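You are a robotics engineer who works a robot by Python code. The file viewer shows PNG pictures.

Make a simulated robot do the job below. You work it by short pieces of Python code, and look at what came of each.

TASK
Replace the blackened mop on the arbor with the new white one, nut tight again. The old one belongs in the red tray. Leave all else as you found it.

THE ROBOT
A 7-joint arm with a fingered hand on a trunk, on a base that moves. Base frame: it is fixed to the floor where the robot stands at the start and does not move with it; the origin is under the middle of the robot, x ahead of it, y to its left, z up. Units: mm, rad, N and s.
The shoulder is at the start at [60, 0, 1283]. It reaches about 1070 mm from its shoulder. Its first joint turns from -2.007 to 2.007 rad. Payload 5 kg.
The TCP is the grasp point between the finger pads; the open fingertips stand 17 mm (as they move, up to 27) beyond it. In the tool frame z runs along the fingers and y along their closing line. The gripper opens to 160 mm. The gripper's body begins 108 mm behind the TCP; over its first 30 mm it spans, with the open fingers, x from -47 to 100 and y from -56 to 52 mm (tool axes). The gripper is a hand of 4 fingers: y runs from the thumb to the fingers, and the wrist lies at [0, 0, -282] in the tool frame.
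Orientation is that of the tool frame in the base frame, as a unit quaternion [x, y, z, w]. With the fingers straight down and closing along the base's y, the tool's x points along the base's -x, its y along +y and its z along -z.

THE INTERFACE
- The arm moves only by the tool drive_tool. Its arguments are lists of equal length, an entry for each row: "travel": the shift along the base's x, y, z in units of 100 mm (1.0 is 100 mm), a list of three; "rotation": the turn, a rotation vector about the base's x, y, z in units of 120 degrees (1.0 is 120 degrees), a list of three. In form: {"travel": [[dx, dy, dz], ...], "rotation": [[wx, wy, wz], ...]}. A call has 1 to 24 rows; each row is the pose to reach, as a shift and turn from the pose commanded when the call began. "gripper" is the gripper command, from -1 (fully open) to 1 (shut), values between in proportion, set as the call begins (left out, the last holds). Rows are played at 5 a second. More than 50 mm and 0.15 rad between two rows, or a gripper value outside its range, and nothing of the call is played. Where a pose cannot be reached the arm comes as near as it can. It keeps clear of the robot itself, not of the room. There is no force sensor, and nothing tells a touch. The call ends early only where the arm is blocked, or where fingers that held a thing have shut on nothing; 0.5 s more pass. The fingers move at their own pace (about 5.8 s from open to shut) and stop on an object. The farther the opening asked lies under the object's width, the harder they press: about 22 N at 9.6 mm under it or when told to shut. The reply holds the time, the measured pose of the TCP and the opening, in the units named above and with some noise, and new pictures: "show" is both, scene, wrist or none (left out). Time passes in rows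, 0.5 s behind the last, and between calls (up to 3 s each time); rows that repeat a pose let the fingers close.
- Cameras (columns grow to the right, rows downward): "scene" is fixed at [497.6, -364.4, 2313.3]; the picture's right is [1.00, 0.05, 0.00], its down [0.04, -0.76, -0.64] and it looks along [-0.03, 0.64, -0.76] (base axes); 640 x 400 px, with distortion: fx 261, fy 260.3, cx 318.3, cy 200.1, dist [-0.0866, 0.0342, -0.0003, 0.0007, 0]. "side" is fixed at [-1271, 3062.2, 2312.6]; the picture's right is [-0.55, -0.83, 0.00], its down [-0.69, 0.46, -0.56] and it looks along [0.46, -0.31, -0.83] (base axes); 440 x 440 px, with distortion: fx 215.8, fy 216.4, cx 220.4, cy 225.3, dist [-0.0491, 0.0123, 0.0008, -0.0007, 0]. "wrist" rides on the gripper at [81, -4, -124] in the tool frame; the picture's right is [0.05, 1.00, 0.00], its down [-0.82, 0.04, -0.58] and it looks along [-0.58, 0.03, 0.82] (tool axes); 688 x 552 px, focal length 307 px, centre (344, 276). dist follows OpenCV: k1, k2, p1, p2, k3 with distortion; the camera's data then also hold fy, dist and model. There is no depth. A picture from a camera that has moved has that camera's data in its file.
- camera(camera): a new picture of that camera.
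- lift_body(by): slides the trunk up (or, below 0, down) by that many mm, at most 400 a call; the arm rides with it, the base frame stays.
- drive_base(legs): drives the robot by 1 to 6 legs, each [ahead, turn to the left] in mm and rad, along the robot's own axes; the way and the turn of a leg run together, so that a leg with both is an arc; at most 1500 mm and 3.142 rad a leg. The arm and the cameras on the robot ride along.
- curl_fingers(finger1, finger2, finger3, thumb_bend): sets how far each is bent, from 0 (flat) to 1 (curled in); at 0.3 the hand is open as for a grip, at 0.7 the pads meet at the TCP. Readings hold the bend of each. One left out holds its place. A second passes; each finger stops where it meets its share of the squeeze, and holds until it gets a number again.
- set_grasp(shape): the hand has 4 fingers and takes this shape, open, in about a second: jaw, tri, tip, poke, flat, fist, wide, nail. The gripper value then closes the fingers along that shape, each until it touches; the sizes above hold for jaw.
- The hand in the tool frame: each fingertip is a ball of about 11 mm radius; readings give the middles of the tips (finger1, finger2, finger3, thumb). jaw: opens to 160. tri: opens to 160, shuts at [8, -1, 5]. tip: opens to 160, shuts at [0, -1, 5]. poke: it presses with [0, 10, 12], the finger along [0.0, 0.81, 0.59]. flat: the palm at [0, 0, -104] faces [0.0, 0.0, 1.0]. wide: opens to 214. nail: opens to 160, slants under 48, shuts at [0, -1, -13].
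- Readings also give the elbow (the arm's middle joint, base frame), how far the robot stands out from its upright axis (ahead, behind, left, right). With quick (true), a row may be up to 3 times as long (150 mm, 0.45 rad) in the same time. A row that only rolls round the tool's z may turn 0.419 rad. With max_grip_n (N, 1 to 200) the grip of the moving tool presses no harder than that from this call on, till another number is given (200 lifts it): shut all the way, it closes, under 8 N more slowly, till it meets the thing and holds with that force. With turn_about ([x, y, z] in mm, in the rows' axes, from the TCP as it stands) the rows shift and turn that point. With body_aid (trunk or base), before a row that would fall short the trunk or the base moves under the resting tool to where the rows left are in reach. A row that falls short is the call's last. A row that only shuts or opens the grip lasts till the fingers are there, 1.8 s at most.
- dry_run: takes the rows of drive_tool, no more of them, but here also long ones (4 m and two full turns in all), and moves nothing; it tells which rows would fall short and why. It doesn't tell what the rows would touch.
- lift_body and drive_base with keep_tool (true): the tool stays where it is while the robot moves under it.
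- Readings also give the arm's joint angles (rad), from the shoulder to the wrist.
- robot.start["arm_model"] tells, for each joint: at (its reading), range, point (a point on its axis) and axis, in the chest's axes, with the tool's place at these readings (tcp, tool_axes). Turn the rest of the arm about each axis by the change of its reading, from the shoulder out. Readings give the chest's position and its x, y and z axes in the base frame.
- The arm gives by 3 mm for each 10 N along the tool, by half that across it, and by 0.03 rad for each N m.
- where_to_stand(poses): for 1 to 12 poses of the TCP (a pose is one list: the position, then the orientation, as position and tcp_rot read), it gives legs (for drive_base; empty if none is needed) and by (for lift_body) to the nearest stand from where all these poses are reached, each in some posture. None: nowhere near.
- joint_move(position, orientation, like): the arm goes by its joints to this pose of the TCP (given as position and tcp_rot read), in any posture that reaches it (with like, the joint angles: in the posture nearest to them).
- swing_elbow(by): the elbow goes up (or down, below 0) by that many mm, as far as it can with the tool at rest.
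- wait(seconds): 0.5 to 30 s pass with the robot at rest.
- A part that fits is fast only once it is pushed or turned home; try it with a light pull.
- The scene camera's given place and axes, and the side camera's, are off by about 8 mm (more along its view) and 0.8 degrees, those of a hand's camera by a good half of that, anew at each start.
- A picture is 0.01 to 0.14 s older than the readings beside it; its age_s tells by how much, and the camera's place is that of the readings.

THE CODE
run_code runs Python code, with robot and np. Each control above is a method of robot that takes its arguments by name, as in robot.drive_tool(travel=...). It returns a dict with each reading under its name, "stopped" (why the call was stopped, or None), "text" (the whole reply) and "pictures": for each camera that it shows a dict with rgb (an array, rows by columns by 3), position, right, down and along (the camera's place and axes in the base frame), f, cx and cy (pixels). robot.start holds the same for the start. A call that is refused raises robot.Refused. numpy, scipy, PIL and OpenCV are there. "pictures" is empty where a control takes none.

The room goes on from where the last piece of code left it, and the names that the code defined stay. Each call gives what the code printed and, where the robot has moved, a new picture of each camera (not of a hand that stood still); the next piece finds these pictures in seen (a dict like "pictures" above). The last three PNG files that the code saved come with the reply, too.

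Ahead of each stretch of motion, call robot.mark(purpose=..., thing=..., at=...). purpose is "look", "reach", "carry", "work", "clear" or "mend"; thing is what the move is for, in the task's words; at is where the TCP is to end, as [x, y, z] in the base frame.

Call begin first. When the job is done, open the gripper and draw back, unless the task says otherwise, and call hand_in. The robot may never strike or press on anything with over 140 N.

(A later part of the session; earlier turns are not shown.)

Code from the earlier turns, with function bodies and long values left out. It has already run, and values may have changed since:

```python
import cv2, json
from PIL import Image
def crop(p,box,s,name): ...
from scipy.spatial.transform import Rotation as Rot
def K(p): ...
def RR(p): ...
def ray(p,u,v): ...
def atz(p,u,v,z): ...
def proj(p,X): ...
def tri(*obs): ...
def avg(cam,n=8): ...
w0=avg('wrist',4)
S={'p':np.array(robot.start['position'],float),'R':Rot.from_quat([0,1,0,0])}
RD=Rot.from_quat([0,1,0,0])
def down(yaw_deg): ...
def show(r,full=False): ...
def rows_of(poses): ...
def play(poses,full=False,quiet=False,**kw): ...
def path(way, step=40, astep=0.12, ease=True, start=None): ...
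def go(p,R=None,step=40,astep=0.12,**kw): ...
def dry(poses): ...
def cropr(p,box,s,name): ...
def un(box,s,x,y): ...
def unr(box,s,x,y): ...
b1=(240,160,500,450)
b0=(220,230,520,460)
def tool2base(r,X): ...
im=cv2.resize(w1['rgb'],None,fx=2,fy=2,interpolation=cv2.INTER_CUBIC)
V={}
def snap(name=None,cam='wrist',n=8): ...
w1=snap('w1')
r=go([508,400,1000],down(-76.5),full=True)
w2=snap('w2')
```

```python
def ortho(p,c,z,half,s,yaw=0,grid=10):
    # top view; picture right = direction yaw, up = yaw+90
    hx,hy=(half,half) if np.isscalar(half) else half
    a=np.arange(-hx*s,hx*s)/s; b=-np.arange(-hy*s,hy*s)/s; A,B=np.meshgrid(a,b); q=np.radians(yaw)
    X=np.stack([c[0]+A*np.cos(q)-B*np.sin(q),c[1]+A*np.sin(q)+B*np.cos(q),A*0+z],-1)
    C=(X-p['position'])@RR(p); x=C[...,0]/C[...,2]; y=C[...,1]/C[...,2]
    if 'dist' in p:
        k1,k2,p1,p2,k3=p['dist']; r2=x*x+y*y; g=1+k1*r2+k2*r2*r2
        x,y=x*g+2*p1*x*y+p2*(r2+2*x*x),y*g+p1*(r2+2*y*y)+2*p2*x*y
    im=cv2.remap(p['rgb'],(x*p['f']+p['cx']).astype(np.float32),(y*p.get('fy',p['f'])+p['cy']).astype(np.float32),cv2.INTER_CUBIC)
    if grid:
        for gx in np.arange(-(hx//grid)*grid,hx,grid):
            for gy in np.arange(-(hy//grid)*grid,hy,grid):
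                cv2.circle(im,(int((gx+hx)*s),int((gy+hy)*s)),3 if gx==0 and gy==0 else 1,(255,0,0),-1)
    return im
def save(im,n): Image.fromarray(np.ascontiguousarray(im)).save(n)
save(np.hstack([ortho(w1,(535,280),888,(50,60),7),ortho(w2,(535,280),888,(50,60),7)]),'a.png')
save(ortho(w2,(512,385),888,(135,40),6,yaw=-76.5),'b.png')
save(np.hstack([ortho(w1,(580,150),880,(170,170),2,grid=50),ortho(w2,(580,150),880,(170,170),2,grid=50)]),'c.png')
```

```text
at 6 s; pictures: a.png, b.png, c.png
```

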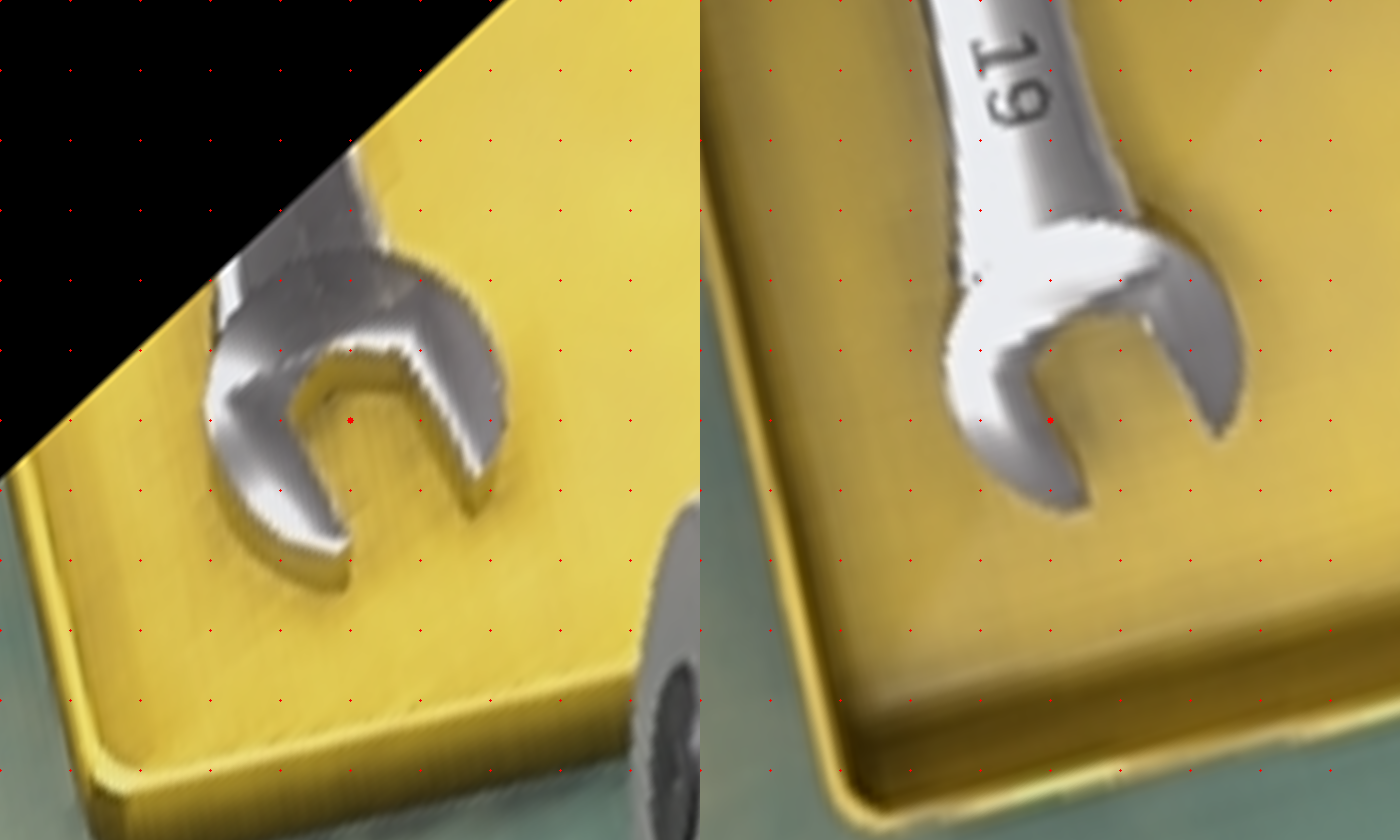

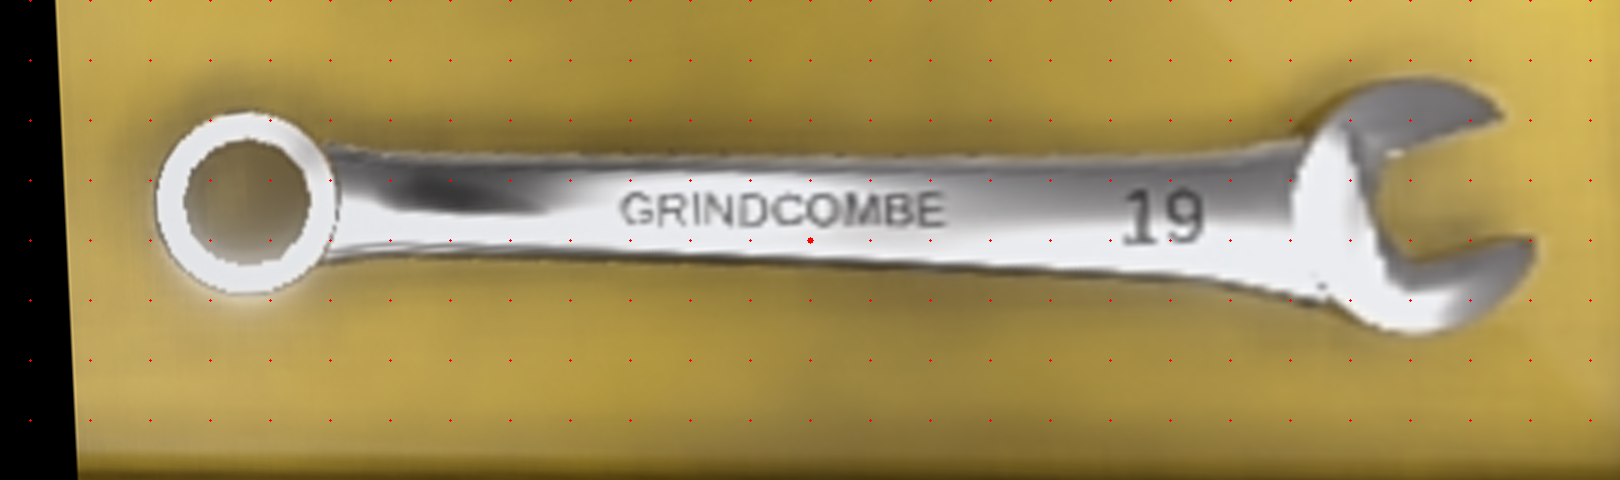

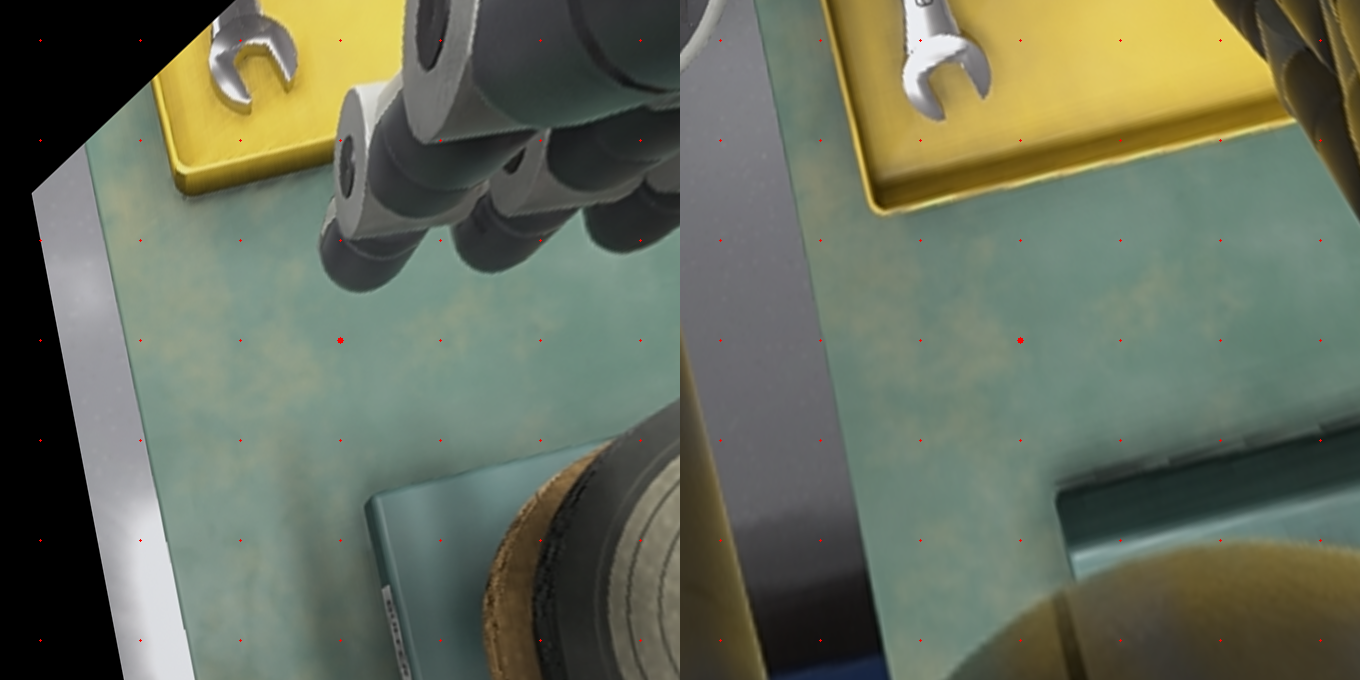

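```python
w0['read']={k:v for k,v in robot.start.items() if k!='pictures'}; w0['cmd']=(np.array(robot.start['position']),RD); V['w0']=w0
for k in ('w0','w1','w2'):
    p=V[k]; Rm=Rot.from_quat(p['read']['tcp_rot']); 
    print(k,Rm.inv().apply(p['position']-p['read']['position']),np.degrees((Rm.inv()*Rot.from_matrix(RR(p))).as_rotvec()),p['read']['tcp_rot'],p['read']['robot x, y, heading'])
def chroma(im):
    f=im.astype(np.float32)+5; return (f[...,0]-f[...,2])/(f.sum(-1))
def benchmask(im):
    f=cv2.GaussianBlur(im,(0,0),1).astype(np.float32); 
    return (f[...,1]>f[...,0]+2)&(f[...,1]>f[...,2]+4)&(f[...,1]>70)&(f[...,1]<175)
def match_plane(pa,pb,z,c,half,win=22,srch=12,stride=22,maskf=benchmask,thr=0.8):
    A=ortho(pa,c,z,half,1,grid=0);B=ortho(pb,c,z,half,1,grid=0); hx,hy=half
    ma,mb=maskf(A),maskf(B)
    def hp(x,m):
        m=m.astype(np.float32); g=lambda s: cv2.GaussianBlur(x*m,(0,0),s)/(cv2.GaussianBlur(m,(0,0),s)+1e-6)
        return g(1.5)-g(12)
    ma=cv2.erode(ma.astype(np.uint8),np.ones((5,5)))>0; mb=cv2.erode(mb.astype(np.uint8),np.ones((5,5)))>0
    a,b=hp(chroma(A),ma),hp(chroma(B),mb); out=[]
    for y in range(win+srch,2*hy-win-srch,stride):
        for x in range(win+srch,2*hx-win-srch,stride):
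            if not ma[y-win:y+win+1,x-win:x+win+1].all(): continue
            T=a[y-win:y+win+1,x-win:x+win+1]
            if T.std()<0.003: continue
            m=cv2.matchTemplate(b[y-win-srch:y+win+srch+1,x-win-srch:x+win+srch+1],T,cv2.TM_CCOEFF_NORMED)
            _,v,_,(i,j)=cv2.minMaxLoc(m)
            if v<thr or min(i,j)==0 or max(i,j)==2*srch: continue
            if not mb[y+j-srch-win:y+j-srch+win+1,x+i-srch-win:x+i-srch+win+1].all(): continue
            dx=i-srch+.5*(m[j,i-1]-m[j,i+1])/(m[j,i-1]-2*v+m[j,i+1]); dy=j-srch+.5*(m[j-1,i]-m[j+1,i])/(m[j-1,i]-2*v+m[j+1,i])
            Xa=np.array([c[0]+x-hx,c[1]-(y-hy),z]); Xb=Xa+[dx,-dy,0]
            out.append((proj(pa,Xa)[0],proj(pb,Xb)[0],v,Xa,Xb-Xa))
    return out
M={}
M['w0','w1']=match_plane(w0,w1,880,(700,0),(350,600))
M['w1','w2']=match_plane(w1,w2,880,(700,0),(350,600),win=18,stride=14)
M['w0','w2']=match_plane(w0,w2,880,(700,0),(350,600),win=18,stride=14)
for k,m in M.items():
    print(k,len(m))
    for e in m[::max(1,len(m)//10)]: print('  ',round(e[2],2),e[3][:2],e[4][:2])
crop(w2,(470,165,610,335),6,'a.png'); crop(w2,(100,205,210,300),8,'b.png'); crop(w1,(470,165,610,335),6,'c.png')
```

```text
w0 [  82.1   -4.1 -123.9] [-28.102 -26.856  84.114] [0.0, 1.0, 0.0, 0.0] [2.0, -0.7, -0.003]
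w1 [  80.889   -3.879 -124.703] [-28.068 -26.804  83.991] [-0.068, 0.998, -0.002, -0.001] [2.0, -0.7, -0.003]
w2 [  79.5     -3.943 -124.223] [-28.015 -26.851  84.085] [0.62, 0.784, -0.001, 0.001] [2.0, -0.7, -0.003]
('w0', 'w1') 51
   0.98 [494 192] [ 4.963 -2.048]
   0.99 [ 582 -116] [5.056 2.816]
   0.99 [ 604 -138] [4.909 3.24 ]
   0.99 [ 582 -160] [5.216 3.777]
   0.99 [ 604 -182] [5.063 4.049]
   0.99 [ 626 -204] [5.063 4.12 ]
   0.99 [ 626 -248] [4.924 5.55 ]
   0.99 [ 648 -270] [4.687 6.1  ]
   0.99 [ 648 -292] [4.888 6.458]
   0.98 [ 670 -314] [4.525 6.891]
   0.94 [ 758 -358] [3.405 7.983]
('w1', 'w2') 26
   0.99 [632 164] [ 4.551 11.144]
   0.98 [660 164] [ 4.452 10.849]
   0.98 [688 164] [ 4.61  10.343]
   0.98 [604 150] [ 4.439 11.116]
   0.99 [632 150] [ 4.612 11.13 ]
   0.99 [660 150] [ 4.571 10.665]
   0.98 [688 150] [ 4.574 10.43 ]
   0.97 [618 136] [ 4.501 11.372]
   0.98 [646 136] [ 4.601 11.042]
   0.97 [674 136] [ 4.571 10.703]
   0.95 [618 122] [ 4.583 11.391]
   0.97 [646 122] [ 4.759 10.982]
   0.98 [674 122] [ 4.205 10.447]
('w0', 'w2') 5
   0.98 [492 178] [10.224 10.329]
   0.99 [506 178] [10.194 10.174]
   0.97 [492 164] [10.316 10.767]
   0.98 [506 164] [10.172 10.471]
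   0.98 [506 150] [10.41  10.935]
at 6 s; pictures: a.png, b.png, c.png
```

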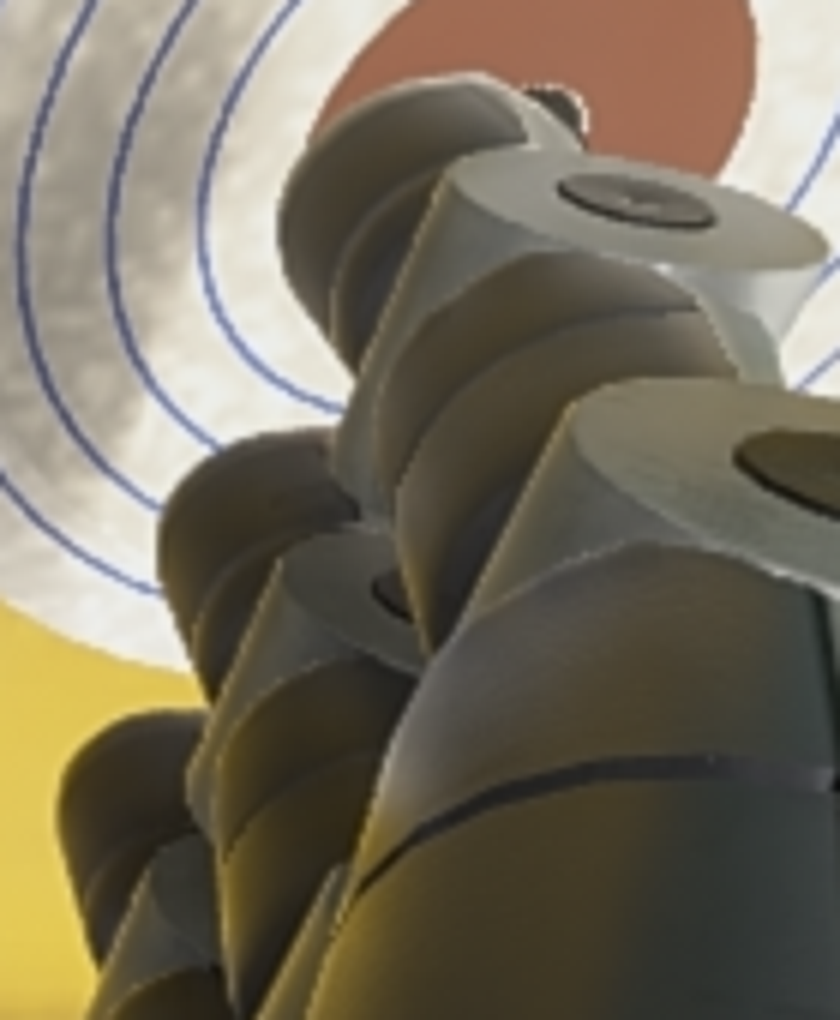

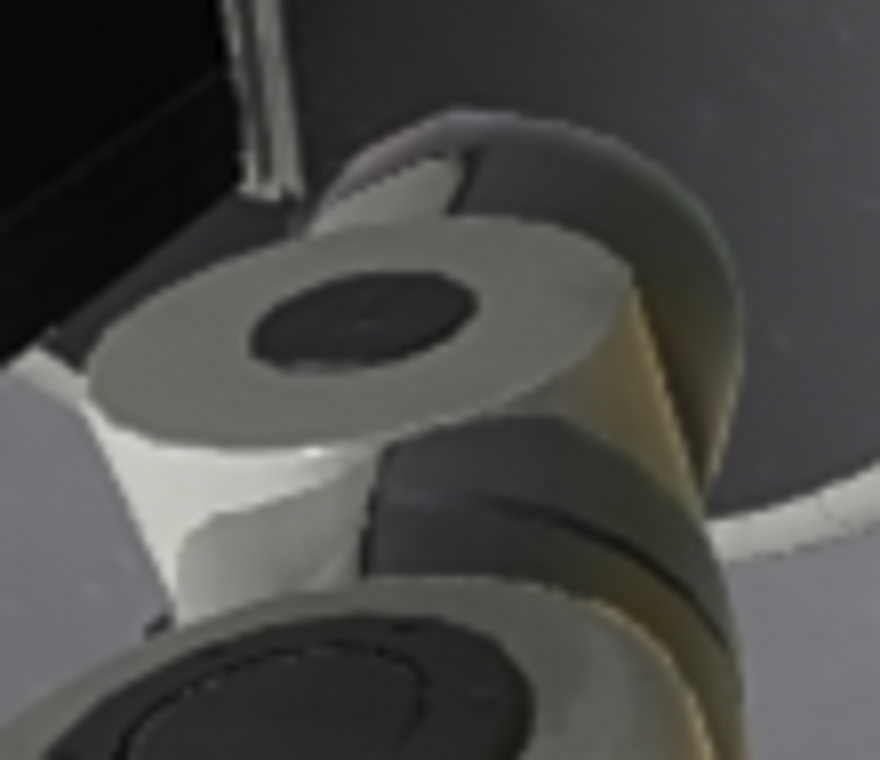

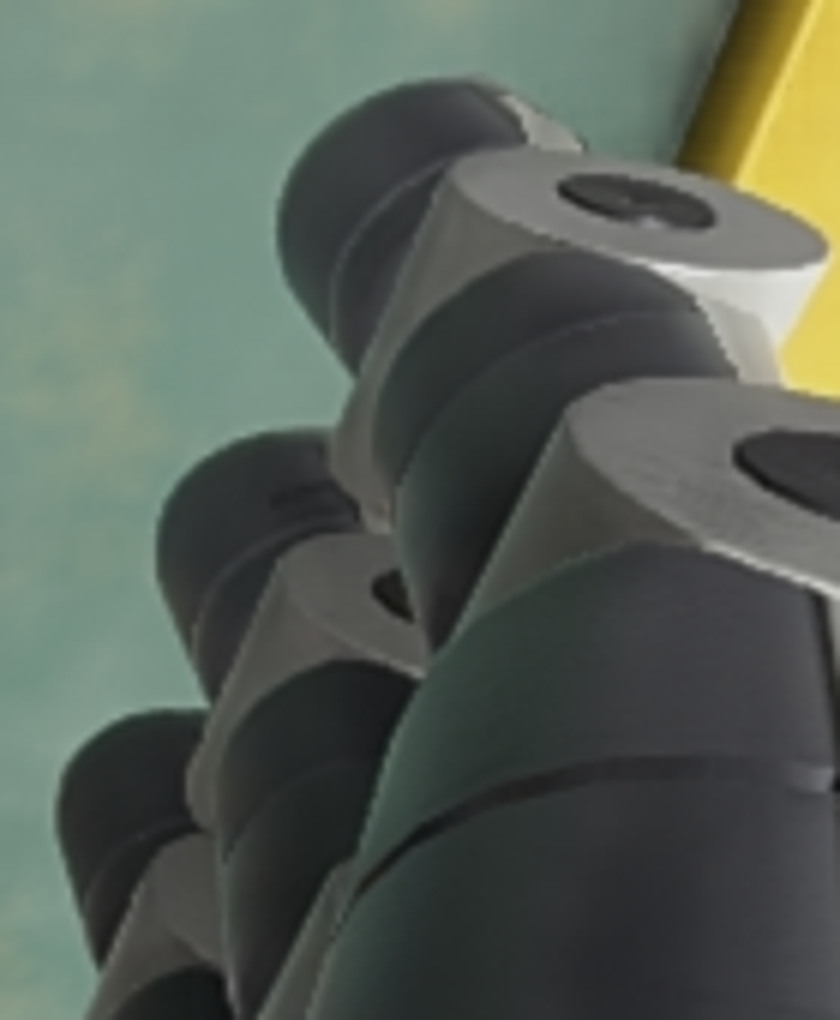

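```python
from scipy.optimize import least_squares
R0=Rot.from_rotvec(np.radians([-28.06,-26.84,84.06])); t0=np.array([81,-4,-124.2])
def toolpose(p):
    Rt=Rot.from_matrix(RR(p))*R0.inv(); return p['position']-Rt.apply(t0),Rt
def mk(p,pos,R,f=None):
    q=dict(p); m=R.as_matrix(); q.update(position=pos,right=m[:,0],down=m[:,1],along=m[:,2]); 
    if f: q['f']=f
    return q
def cal(p,h=None,d=None):
    h=H if h is None else h
    pt,Rt=toolpose(p)
    if d is not None: pt=pt+d[:3]; Rt=Rot.from_rotvec(np.radians(d[3:]))*Rt
    return mk(p,pt+Rt.apply(t0+h[:3]),Rt*Rot.from_rotvec(np.radians(h[3:6]))*R0,306.6+h[6])
def intool(p,h=None):
    h=H if h is None else h
    return mk(p,t0+h[:3],Rot.from_rotvec(np.radians(h[3:6]))*R0,306.6+h[6])
def rays(p,uv):
    uv=np.atleast_2d(uv); r=np.c_[(uv[:,0]-p['cx'])/p['f'],(uv[:,1]-p['cy'])/p['f'],np.ones(len(uv))]@RR(p).T
    return r/np.linalg.norm(r,axis=1)[:,None]
def atzs(p,uv,z):
    r=rays(p,uv); return p['position']+r*((z-p['position'][2])/r[:,2])[:,None]
bx=(470,165,610,335)
TIPS=[([30,90.5,6.5],[un(bx,6,*e) for e in [(278,230),(292,170),(340,118),(400,85)]]),
      ([0,90.5,6.5],[un(bx,6,*e) for e in [(156,545),(172,490),(215,450),(270,431)]]),
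      ([-30,90.5,6.5],[un(bx,6,*e) for e in [(56,815),(70,763),(110,727),(155,711)]]),
      ([0,-92.5,3.5],[un((100,205),8,*e) for e in [(742,320),(715,230),(640,160),(550,120)]])]
def bundle(wt=0.7,verbose=True):
    names=sorted({n for k in M for n in k}); nv=len(names)
    def res(x):
        h=x[:7]; z=x[7]; D=x[8:].reshape(nv,6); C={n:cal(V[n],h,D[i]) for i,n in enumerate(names)}; out=[]
        for (a,b),m in M.items():
            if not m: continue
            e=(atzs(C[a],[q[0] for q in m],z)-atzs(C[b],[q[1] for q in m],z))[:,:2]; out.append(e.ravel()/0.3)
        ct=intool(V['w1'],h)
        for c,uv in TIPS:
            r=rays(ct,uv); out.append((np.linalg.norm(np.cross(r,np.array(c)-ct['position']),axis=1)-11)*wt)
        out+= [h[:3]/4,h[3:6]/0.4,h[6:7]/1.0,(D/np.array([.3,.3,.3,.04,.04,.04])).ravel()]
        return np.concatenate(out)
    s=least_squares(res,np.r_[np.zeros(7),880,np.zeros(nv*6)],loss='soft_l1')
    sdv=np.sqrt(np.diag(np.linalg.inv(s.jac.T@s.jac)))
    if verbose: print(s.x[:8],'\n sd',sdv[:8],'cost',s.cost,len(s.fun)); print(names,'\n',s.x[8:].reshape(nv,6)); print('tips',s.fun[-7-nv*6-16:-7-nv*6]/max(wt,1e-9))
    return s.x
x=bundle(1e-3); x=bundle(0.7); H=x[:7]; ZB=x[7]
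for k in V: print(k,toolpose(V[k])[0],np.degrees((toolpose(V[k])[1]*V[k]['cmd'][1].inv()).as_rotvec()))
```

```text
[  0.041   0.903   0.137   0.362   0.21    0.677   0.349 870.784] 
 sd [0.9   0.876 4.003 0.064 0.091 0.124 0.866 4.047] cost 26.510263724567444 205
['w0', 'w1', 'w2'] 
 [[ 0.095  0.121  0.672 -0.004 -0.024  0.051]
 [-0.082 -0.116 -0.187  0.     0.01  -0.059]
 [-0.011 -0.005 -0.125  0.013  0.003 -0.002]]
tips [3.225 4.37  4.459 4.16  3.466 4.849 5.102 4.565 3.307 4.8   5.134 4.92
 5.735 7.146 7.348 7.17 ]
[  0.038  -0.062  -9.123   0.368   0.169   0.559   0.709 879.779] 
 sd [0.91  0.683 1.122 0.066 0.092 0.108 0.933 0.927] cost 30.53930871400845 205
['w0', 'w1', 'w2'] 
 [[ 0.195  0.03   0.809 -0.007 -0.025  0.031]
 [-0.36  -0.007 -0.226  0.004  0.01  -0.07 ]
 [ 0.069 -0.023 -0.107  0.015  0.001  0.003]]
tips [-0.281  0.078 -0.015  0.116 -0.099  0.08  -0.123 -0.428  0.145 -0.168
 -0.739 -0.974  0.713  1.032  1.206  1.9  ]
w1 [ 590.947  -10.75  1070.185] [-0.233  0.111 -0.129]
w2 [ 508.189  399.578 1000.291] [-0.144  0.014 -0.205]
w0 [ 387.072 -338.3   1232.647] [ 0.034 -0.031 -0.052]
at 6 s; pictures: none, as the robot has not moved
```

```python
c2=cal(w2)
ring=atz(c2,*un((200,0),3,484,188),892); jaw=atz(c2,*un((200,0),3,440,908),890)
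print(ring,jaw,np.degrees(np.arctan2(*(jaw-ring)[[1,0]])),np.linalg.norm(jaw-ring))
print('mop',atz(c2,562,185,908),atz(c2,443,200,908))
ax=(jaw-ring)/np.linalg.norm(jaw-ring); g=jaw-ax*105; print(g)
robot.mark(purpose='reach',thing='spanner',at=[g[0],g[1],890])
r=robot.set_grasp(shape='nail'); show(r,True)
r=play(path([([g[0],g[1],945],down(-77.5))],step=4),gripper=0.58,full=True)
w3=snap('w3')
```

```text
[494.542 478.439 892.   ] [541.145 280.213 890.   ] -76.77009900748729 203.63995760092763
mop [659.047 447.457 908.   ] [579.996 413.023 908.   ]
[517.115 382.422 891.031]
t 7.1 stop None pos [ 508.   400.9 1000.4] err [0.  0.9 0.4] roterr(deg) [-0.09   0.071 -0.104] open 160.1
 joints [-0.41, 0.817, 0.45, 1.597, -0.702, 0.969, 0.546] tips [[30.0, 123.5, -13.9], [-0.7, 89.9, 5.0], [-29.4, 122.9, -14.2], [-0.4, -93.2, 4.0]] bend [0.03, 0.3, 0.03, 0.25] elbow [335.2, 136.3, 1524.1] chest [-0.3, 0.1, 1283.1]
t 10.8 stop None pos [516.2 383.5 945.2] err [-0.915  1.078  0.2  ] roterr(deg) [-0.018  0.161  0.001] open 33.2
 joints [-0.405, 0.902, 0.407, 1.602, -0.703, 0.86, 0.588] tips [[29.4, 123.6, -12.4], [-0.4, 27.1, -12.6], [-30.0, 124.0, -13.6], [0.7, -29.1, -13.8]] bend [0.02, 0.67, 0.02, 0.52] elbow [352.8, 141.6, 1492.4] chest [-0.3, 0.2, 1283.1]
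at 11 s; pictures: scene, wrist, side
```

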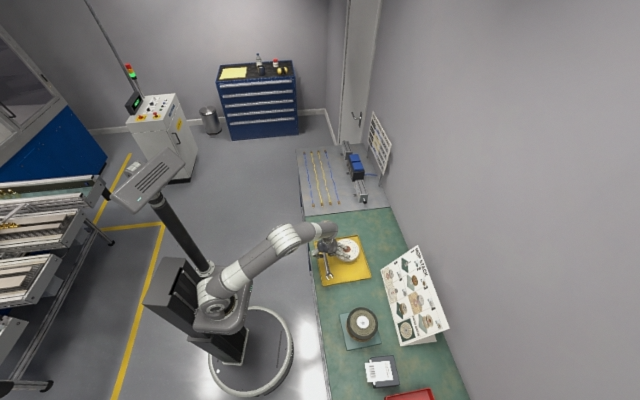

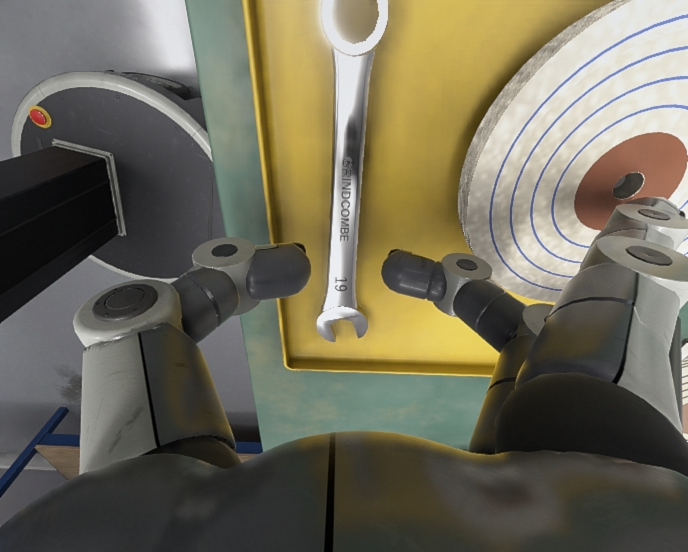

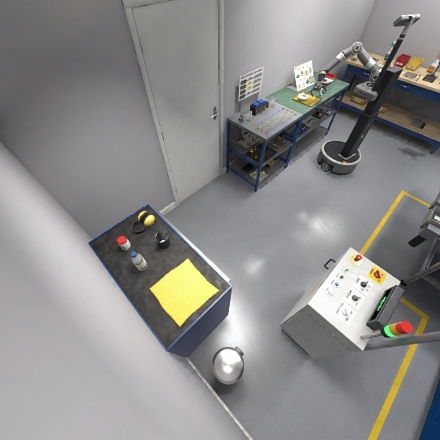

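```python
def overlay_tips(p,tips,box,s,name,rad=(10.7,10.7,10.7,12.5)):
    ct=intool(p); im=np.array(Image.fromarray(p['rgb']).crop(box).resize(((box[2]-box[0])*s,(box[3]-box[1])*s),Image.BICUBIC))
    for X,ra in zip(tips,rad):
        X=np.array(X,float); n=X-ct['position'];n/=np.linalg.norm(n); a=np.cross(n,[0,0,1]);a/=np.linalg.norm(a);b=np.cross(n,a)
        for q in proj(ct,[X+ra*(np.cos(q)*a+np.sin(q)*b) for q in np.linspace(0,6.28,40)]):
            cv2.circle(im,tuple(np.round((q-box[:2]+.5)*s-.5).astype(int).tolist()),1,(255,0,0),-1)
    save(im,name)
overlay_tips(w3,[[30,124,-13],[0,27.4,-12.8],[-30,124,-13],[0,-29.2,-13.5]],(230,220,460,350),6,'a.png')
c2,c3=cal(w2),cal(w3)
save(np.vstack([ortho(c2,g,889,(135,30),6,yaw=-76.8),ortho(c3,g,889,(135,30),6,yaw=-76.8)]),'b.png')
def ncc_z(pa,pb,c,half,zs,mask=None,s=2):
    o=[]
    for z in zs:
        a=cv2.cvtColor(ortho(pa,c,z,half,s,grid=0),cv2.COLOR_RGB2GRAY).astype(np.float32);b=cv2.cvtColor(ortho(pb,c,z,half,s,grid=0),cv2.COLOR_RGB2GRAY).astype(np.float32)
        a-=cv2.GaussianBlur(a,(0,0),6);b-=cv2.GaussianBlur(b,(0,0),6); o.append(np.corrcoef(a.ravel(),b.ravel())[0,1])
    i=int(np.argmax(o)); return zs[i],o[i]
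print('mop top',ncc_z(c2,c3,(618,462),16,np.arange(895,925,.5)))
print('jaw top',ncc_z(c2,c3,(541,282),22,np.arange(875,905,.5)))
print('19',ncc_z(c2,c3,(531,325),7,np.arange(875,905,.5)))
print('text',ncc_z(c2,c3,(520,370),6,np.arange(875,905,.5)))
save(np.hstack([ortho(c2,(655,445),908,85,4),ortho(c3,(655,445),908,85,4)]),'c.png')
```

```text
mop top (np.float64(924.5), np.float64(0.5408120487989599))
jaw top (np.float64(882.5), np.float64(0.8336966791528161))
19 (np.float64(881.5), np.float64(0.8203736182843294))
text (np.float64(875.0), np.float64(0.7598348199642349))
at 11 s; pictures: a.png, b.png, c.png
```

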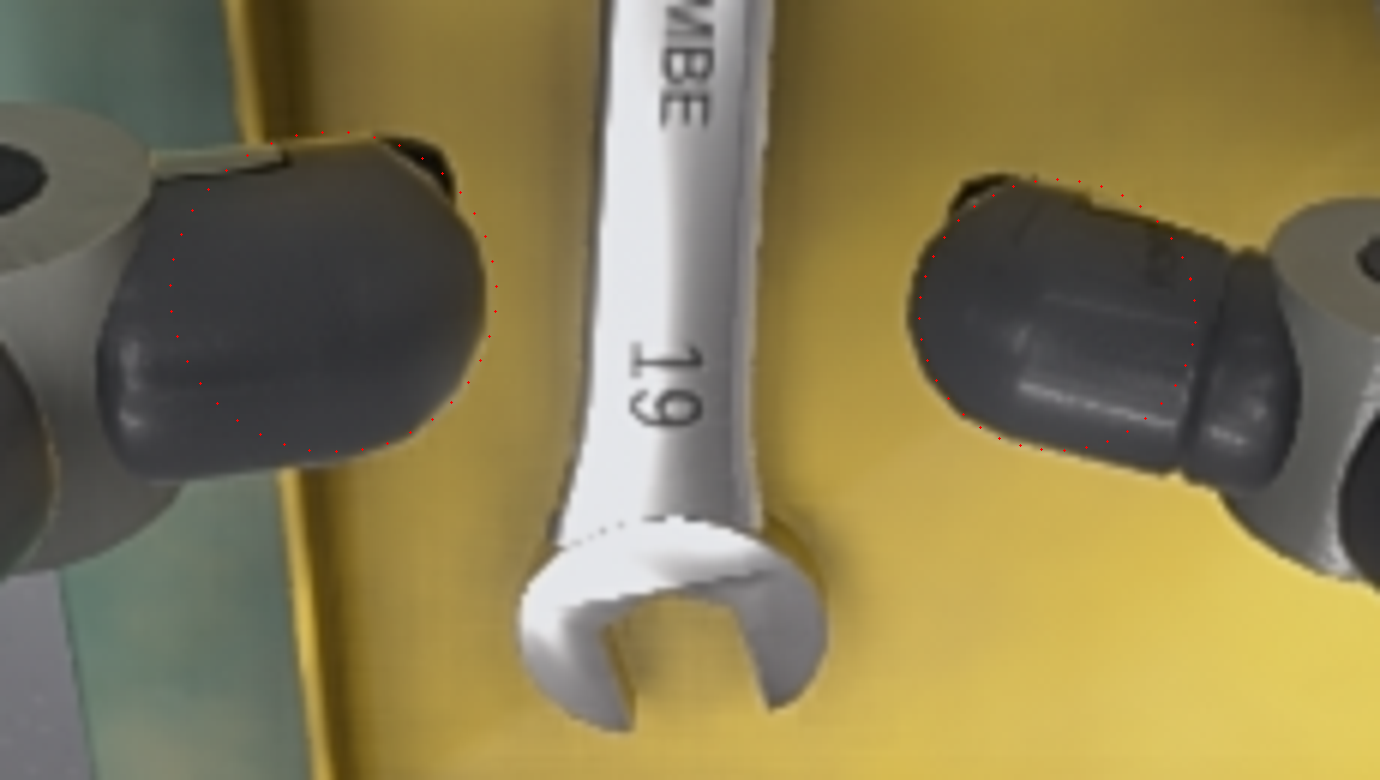

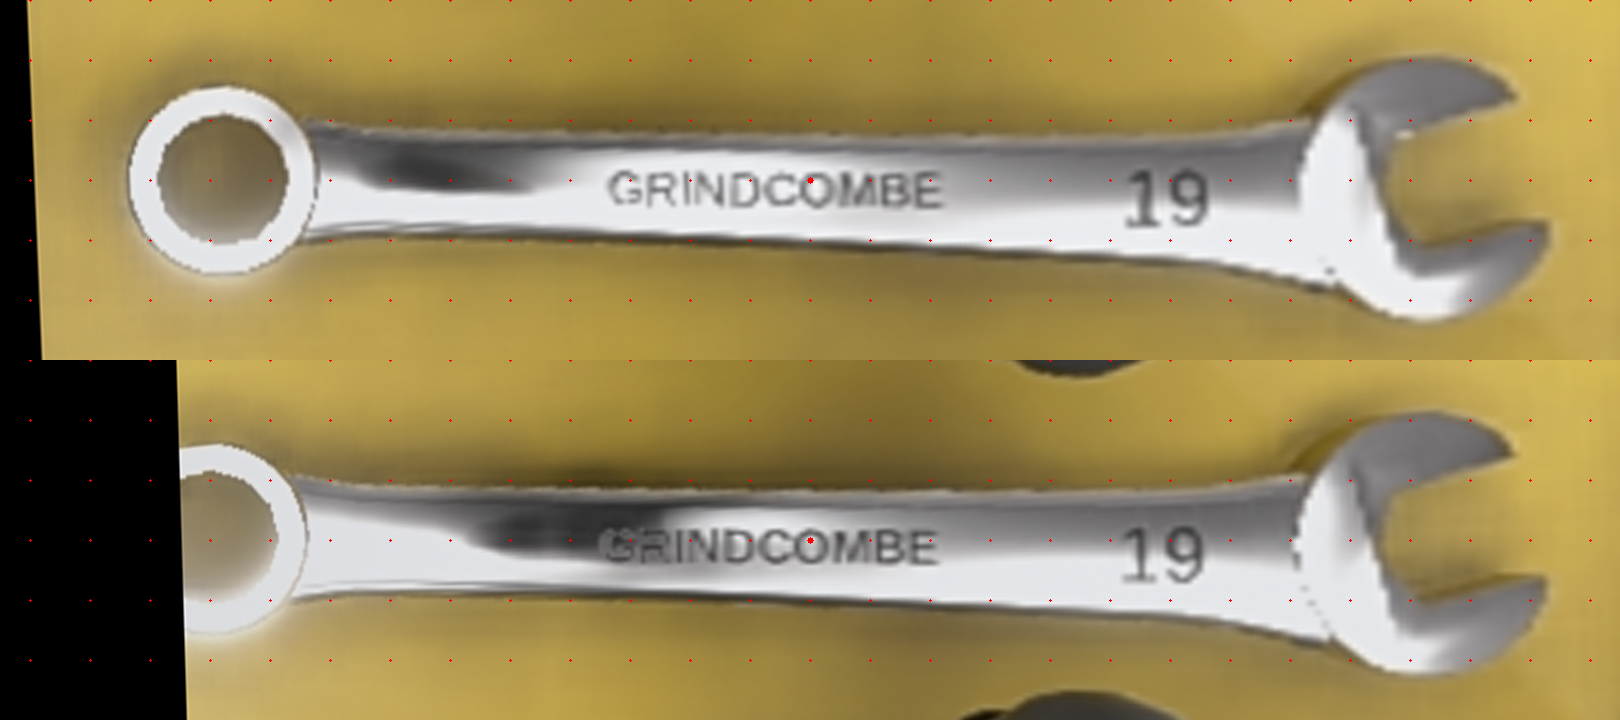

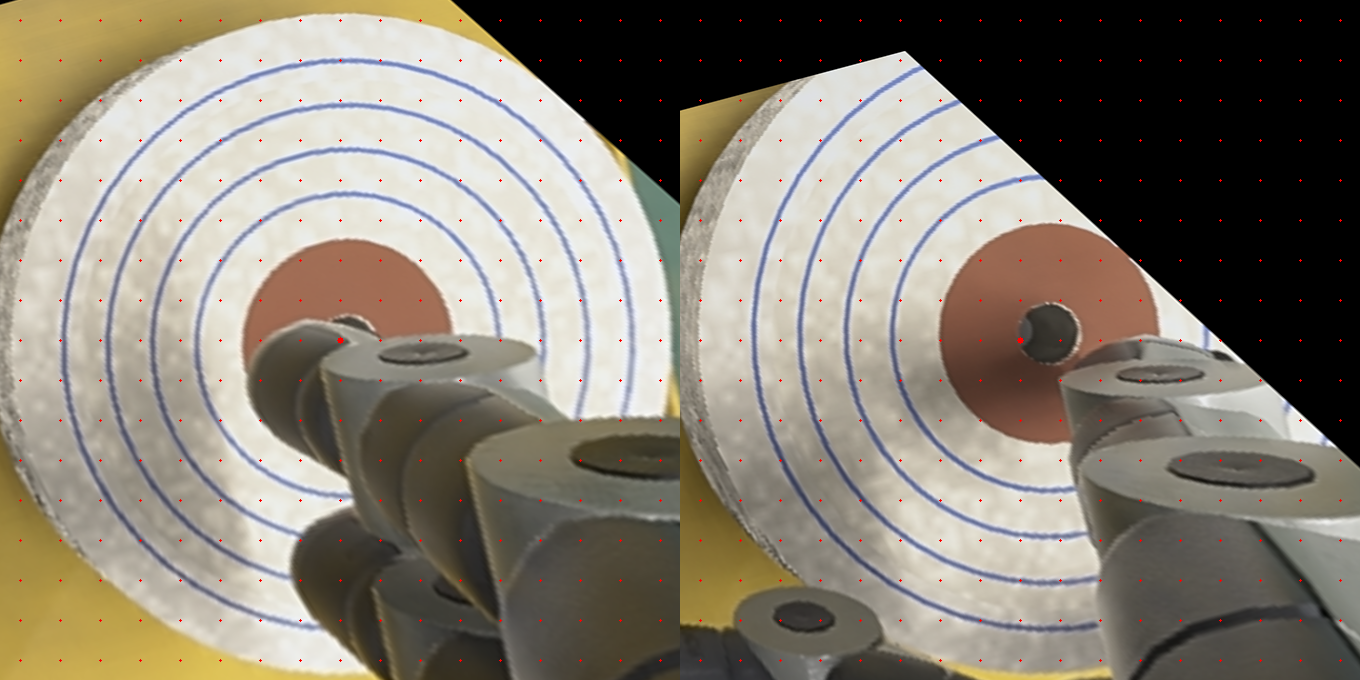

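```python
bx=(230,220)
TIPS=[t+(10.7,) for t in TIPS[:3]]+[TIPS[3]+(12.5,)]
TIPS+=[([0,27.4,-12.8],[un(bx,6,*e) for e in [(907,310),(922,250),(950,405),(1020,441)]],10.7),([0,-29.2,-13.5],[un(bx,6,*e) for e in [(486,295),(470,228),(450,400),(380,446)]],12.5)]
M['w2','w3']=match_plane(c2,c3,880,(700,200),(350,400),win=16,stride=14,srch=6)
M['w1','w3']=match_plane(cal(w1),c3,880,(700,200),(350,400),win=16,stride=14,srch=6)
print({k:len(m) for k,m in M.items()})
def bundle(wt=1.0,verbose=True):
    names=sorted({n for k in M for n in k}); nv=len(names)
    def res(x):
        h=x[:7]; z=x[7]; D=x[8:].reshape(nv,6); C={n:cal(V[n],h,D[i]) for i,n in enumerate(names)}; out=[]
        for (a,b),m in M.items():
            if not m: continue
            e=(atzs(C[a],[q[0] for q in m],z)-atzs(C[b],[q[1] for q in m],z))[:,:2]; out.append(e.ravel()/0.3)
        ct=intool(V['w1'],h)
        for c,uv,ra in TIPS:
            r=rays(ct,uv); out.append((np.linalg.norm(np.cross(r,np.array(c)-ct['position']),axis=1)-ra)*wt)
        out+= [h[:3]/5,h[3:6]/0.4,h[6:7]/1.0,(D/np.array([.5,.5,.5,.07,.07,.07])).ravel()]
        return np.concatenate(out)
    s=least_squares(res,np.r_[H,880,np.zeros(nv*6)],loss='soft_l1')
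    sdv=np.sqrt(np.diag(np.linalg.inv(s.jac.T@s.jac)))
    if verbose: print(s.x[:8],'\n sd',sdv[:8],'cost',s.cost,len(s.fun)); print(names,'\n',s.x[8:].reshape(nv,6)); print('tips',s.fun[-7-nv*6-4*len(TIPS):-7-nv*6]/max(wt,1e-9))
    return s.x,{n:cal(V[n],s.x[:7],s.x[8+6*i:14+6*i]) for i,n in enumerate(names)}
x,C=bundle(); H=x[:7]; ZB=x[7]
c3=cal(w3)
a1=atz(c3,*un(bx,6,681,20),887); a2=atz(c3,*un(bx,6,670,400),887); a0=atz(c3,351.5,100,887)
print(a0,a1,a2,np.degrees(np.arctan2(*(a2-a0)[[1,0]])))
ax=(a2-a0)/np.linalg.norm(a2-a0); G=a0+ax*((g-a0)@ax-10); print(G)
robot.mark(purpose='reach',thing='spanner',at=[G[0],G[1],902])
go([G[0],G[1],972],down(-77.9))
r=robot.set_grasp(shape='jaw')
zs=np.r_[np.linspace(971,958,14),[952,945,937,929,922,916,912,910]]
r=play([(np.array([G[0],G[1],z]),down(-77.9)) for z in zs],gripper=0.66,full=True)
w4=snap('w4'); print(toolpose(w4)[0])
```

```text
{('w0', 'w1'): 51, ('w1', 'w2'): 26, ('w0', 'w2'): 5, ('w2', 'w3'): 66, ('w1', 'w3'): 50}
[ -0.507   0.631  -8.342   0.369   0.169   0.595   0.798 879.237] 
 sd [0.73  0.41  0.78  0.056 0.074 0.097 0.901 0.724] cost 64.57747468214323 451
['w0', 'w1', 'w2', 'w3'] 
 [[ 0.228  0.227  0.975 -0.015 -0.021  0.034]
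 [-0.126 -0.171 -0.175 -0.012  0.004 -0.071]
 [ 0.222  0.515 -0.098  0.005 -0.02   0.017]
 [-0.351 -0.686 -0.197  0.019 -0.001 -0.016]]
tips [-0.047  0.177 -0.027  0.044  0.099  0.22  -0.019 -0.333  0.315  0.018
 -0.525 -0.731  0.204  0.357  0.165  0.435  0.412  0.45  -0.149 -0.467
 -0.073 -0.259  0.322  0.244]
[503.743 444.74  887.   ] [517.836 373.533 887.   ] [530.151 321.295 887.   ] -77.92485542277745
[514.985 392.192 887.   ]
t 11.5 stop None pos [513.9 391.6 971.9] err [-1.085 -0.592 -0.1  ] roterr(deg) [ 0.161  0.017 -0.171] open 33.5
t 17.1 stop None pos [515.5 393.1 910.2] err [0.515 0.908 0.2  ] roterr(deg) [-0.178  0.144 -0.082] open 27.3
 joints [-0.433, 0.976, 0.393, 1.566, -0.724, 0.822, 0.641] tips [[30.2, 24.7, 6.3], [0.0, 24.6, 5.6], [-30.2, 24.2, 6.1], [0.1, -27.4, 3.8]] bend [0.63, 0.63, 0.63, 0.63] elbow [362.9, 157.7, 1468.9] chest [-0.4, 0.3, 1282.7]
[516.246 393.512 908.712]
at 17 s; pictures: scene, wrist, side
```

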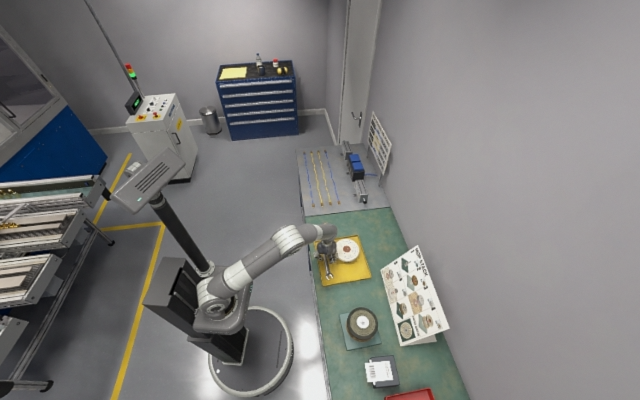

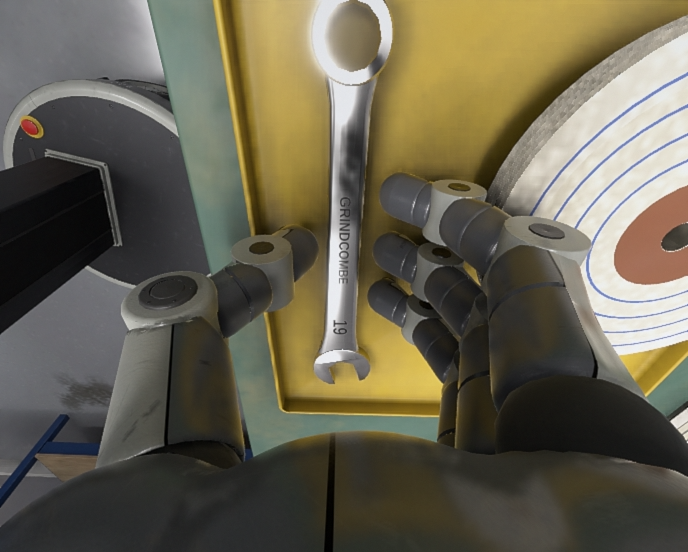

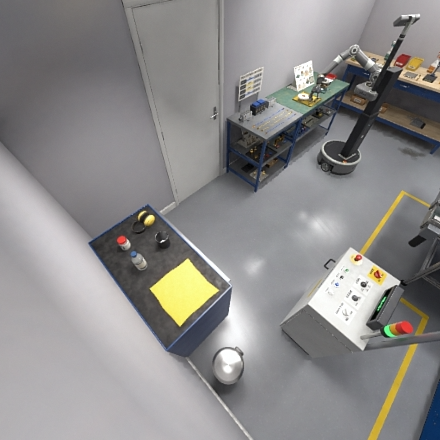

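```python
Rg=down(-77.9)
r=go([G[0],G[1],897],Rg,step=4,full=True)
w5=snap('w5',n=3); print(toolpose(w5)[0])
r=play([(S['p'],Rg)]*2,gripper=1.0,full=True)
w6=snap('w6',n=3); print(toolpose(w6)[0])
robot.mark(purpose='carry',thing='spanner',at=[640,115,1020])
r=go([G[0],G[1],912],Rg,step=4,full=True)
w7=snap('w7'); print(toolpose(w7)[0])
save(np.hstack([cv2.resize(p['rgb'][0:420,260:460],None,fx=2.5,fy=2.5,interpolation=cv2.INTER_CUBIC) for p in (w5,w6,w7)]),'a.png')
```

```text
t 18.6 stop None pos [514.1 392.9 903.5] err [-0.885  0.708  6.5  ] roterr(deg) [-0.089  0.072 -0.082] open 27.7
 joints [-0.436, 0.99, 0.387, 1.56, -0.723, 0.808, 0.646] tips [[30.2, 24.7, 6.3], [0.0, 24.6, 5.6], [-30.2, 24.2, 6.1], [0.1, -27.4, 3.8]] bend [0.63, 0.63, 0.63, 0.63] elbow [365.5, 160.9, 1462.9] chest [-0.2, 0.2, 1282.3]
[515.269 393.112 901.69 ]
t 20.0 stop None pos [513.8 392.9 903.6] err [-1.185  0.708  6.6  ] roterr(deg) [ 0.038  0.412 -0.243] open 11.8
 joints [-0.436, 0.993, 0.389, 1.557, -0.721, 0.817, 0.641] tips [[30.1, 12.3, 6.1], [-0.5, 12.7, 6.7], [-30.3, 14.3, 5.8], [0.4, -21.2, 4.1]] bend [0.69, 0.69, 0.68, 0.66] elbow [365.3, 156.6, 1461.6] chest [-0.3, 0.0, 1282.2]
[513.891 393.671 901.799]
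t 21.6 stop stopped in row 5: the held thing left the tool; the commanded pose is now the measured one pos [516.4 393.1 912.3] err [1.415 0.908 0.3  ] roterr(deg) [-0.017  0.161 -0.243] open 0.0
 joints [-0.433, 0.969, 0.391, 1.571, -0.717, 0.822, 0.637] tips [[29.2, 7.6, 6.5], [-0.1, 7.5, 7.1], [-30.3, 6.8, 6.0], [0.6, -13.4, 3.8]] bend [0.71, 0.71, 0.71, 0.7] elbow [362.8, 157.3, 1470.3] chest [-0.2, 0.4, 1282.4]
time_s: 21.6
position: [516.4, 393.1, 912.3]
tcp_rot: [0.63, 0.776, -0.001, -0.001]
opening: 0.0
shape: jaw
bend: [0.71, 0.71, 0.71, 0.7]
fingertips: [[29.2, 7.6, 6.5], [-0.1, 7.5, 7.1], [-30.3, 6.8, 6.0], [0.6, -13.4, 3.8]]
joint angles: [-0.433, 0.969, 0.391, 1.571, -0.717, 0.822, 0.637]
elbow: [362.8, 157.3, 1470.3]
joints allow a turn about the tool's z of: [3.84, -3.84]
trunk travel left (down, up): [-891.0, 99.0]
robot x, y, heading: [2.0, -0.7, -0.003]
stands out: [584.0, 302.0, 498.0, 345.0]
chest position: [-0.2, 0.4, 1282.4]
chest axes: [[1.0, 0.0, 0.0], [0.0, 1.0, -0.0002], [0.0, 0.0002, 1.0]]
stopped in row 5: the held thing left the tool; the commanded pose is now the measured one
[515.748 393.997 911.522]
at 22 s; pictures: scene, wrist, side, a.png
```

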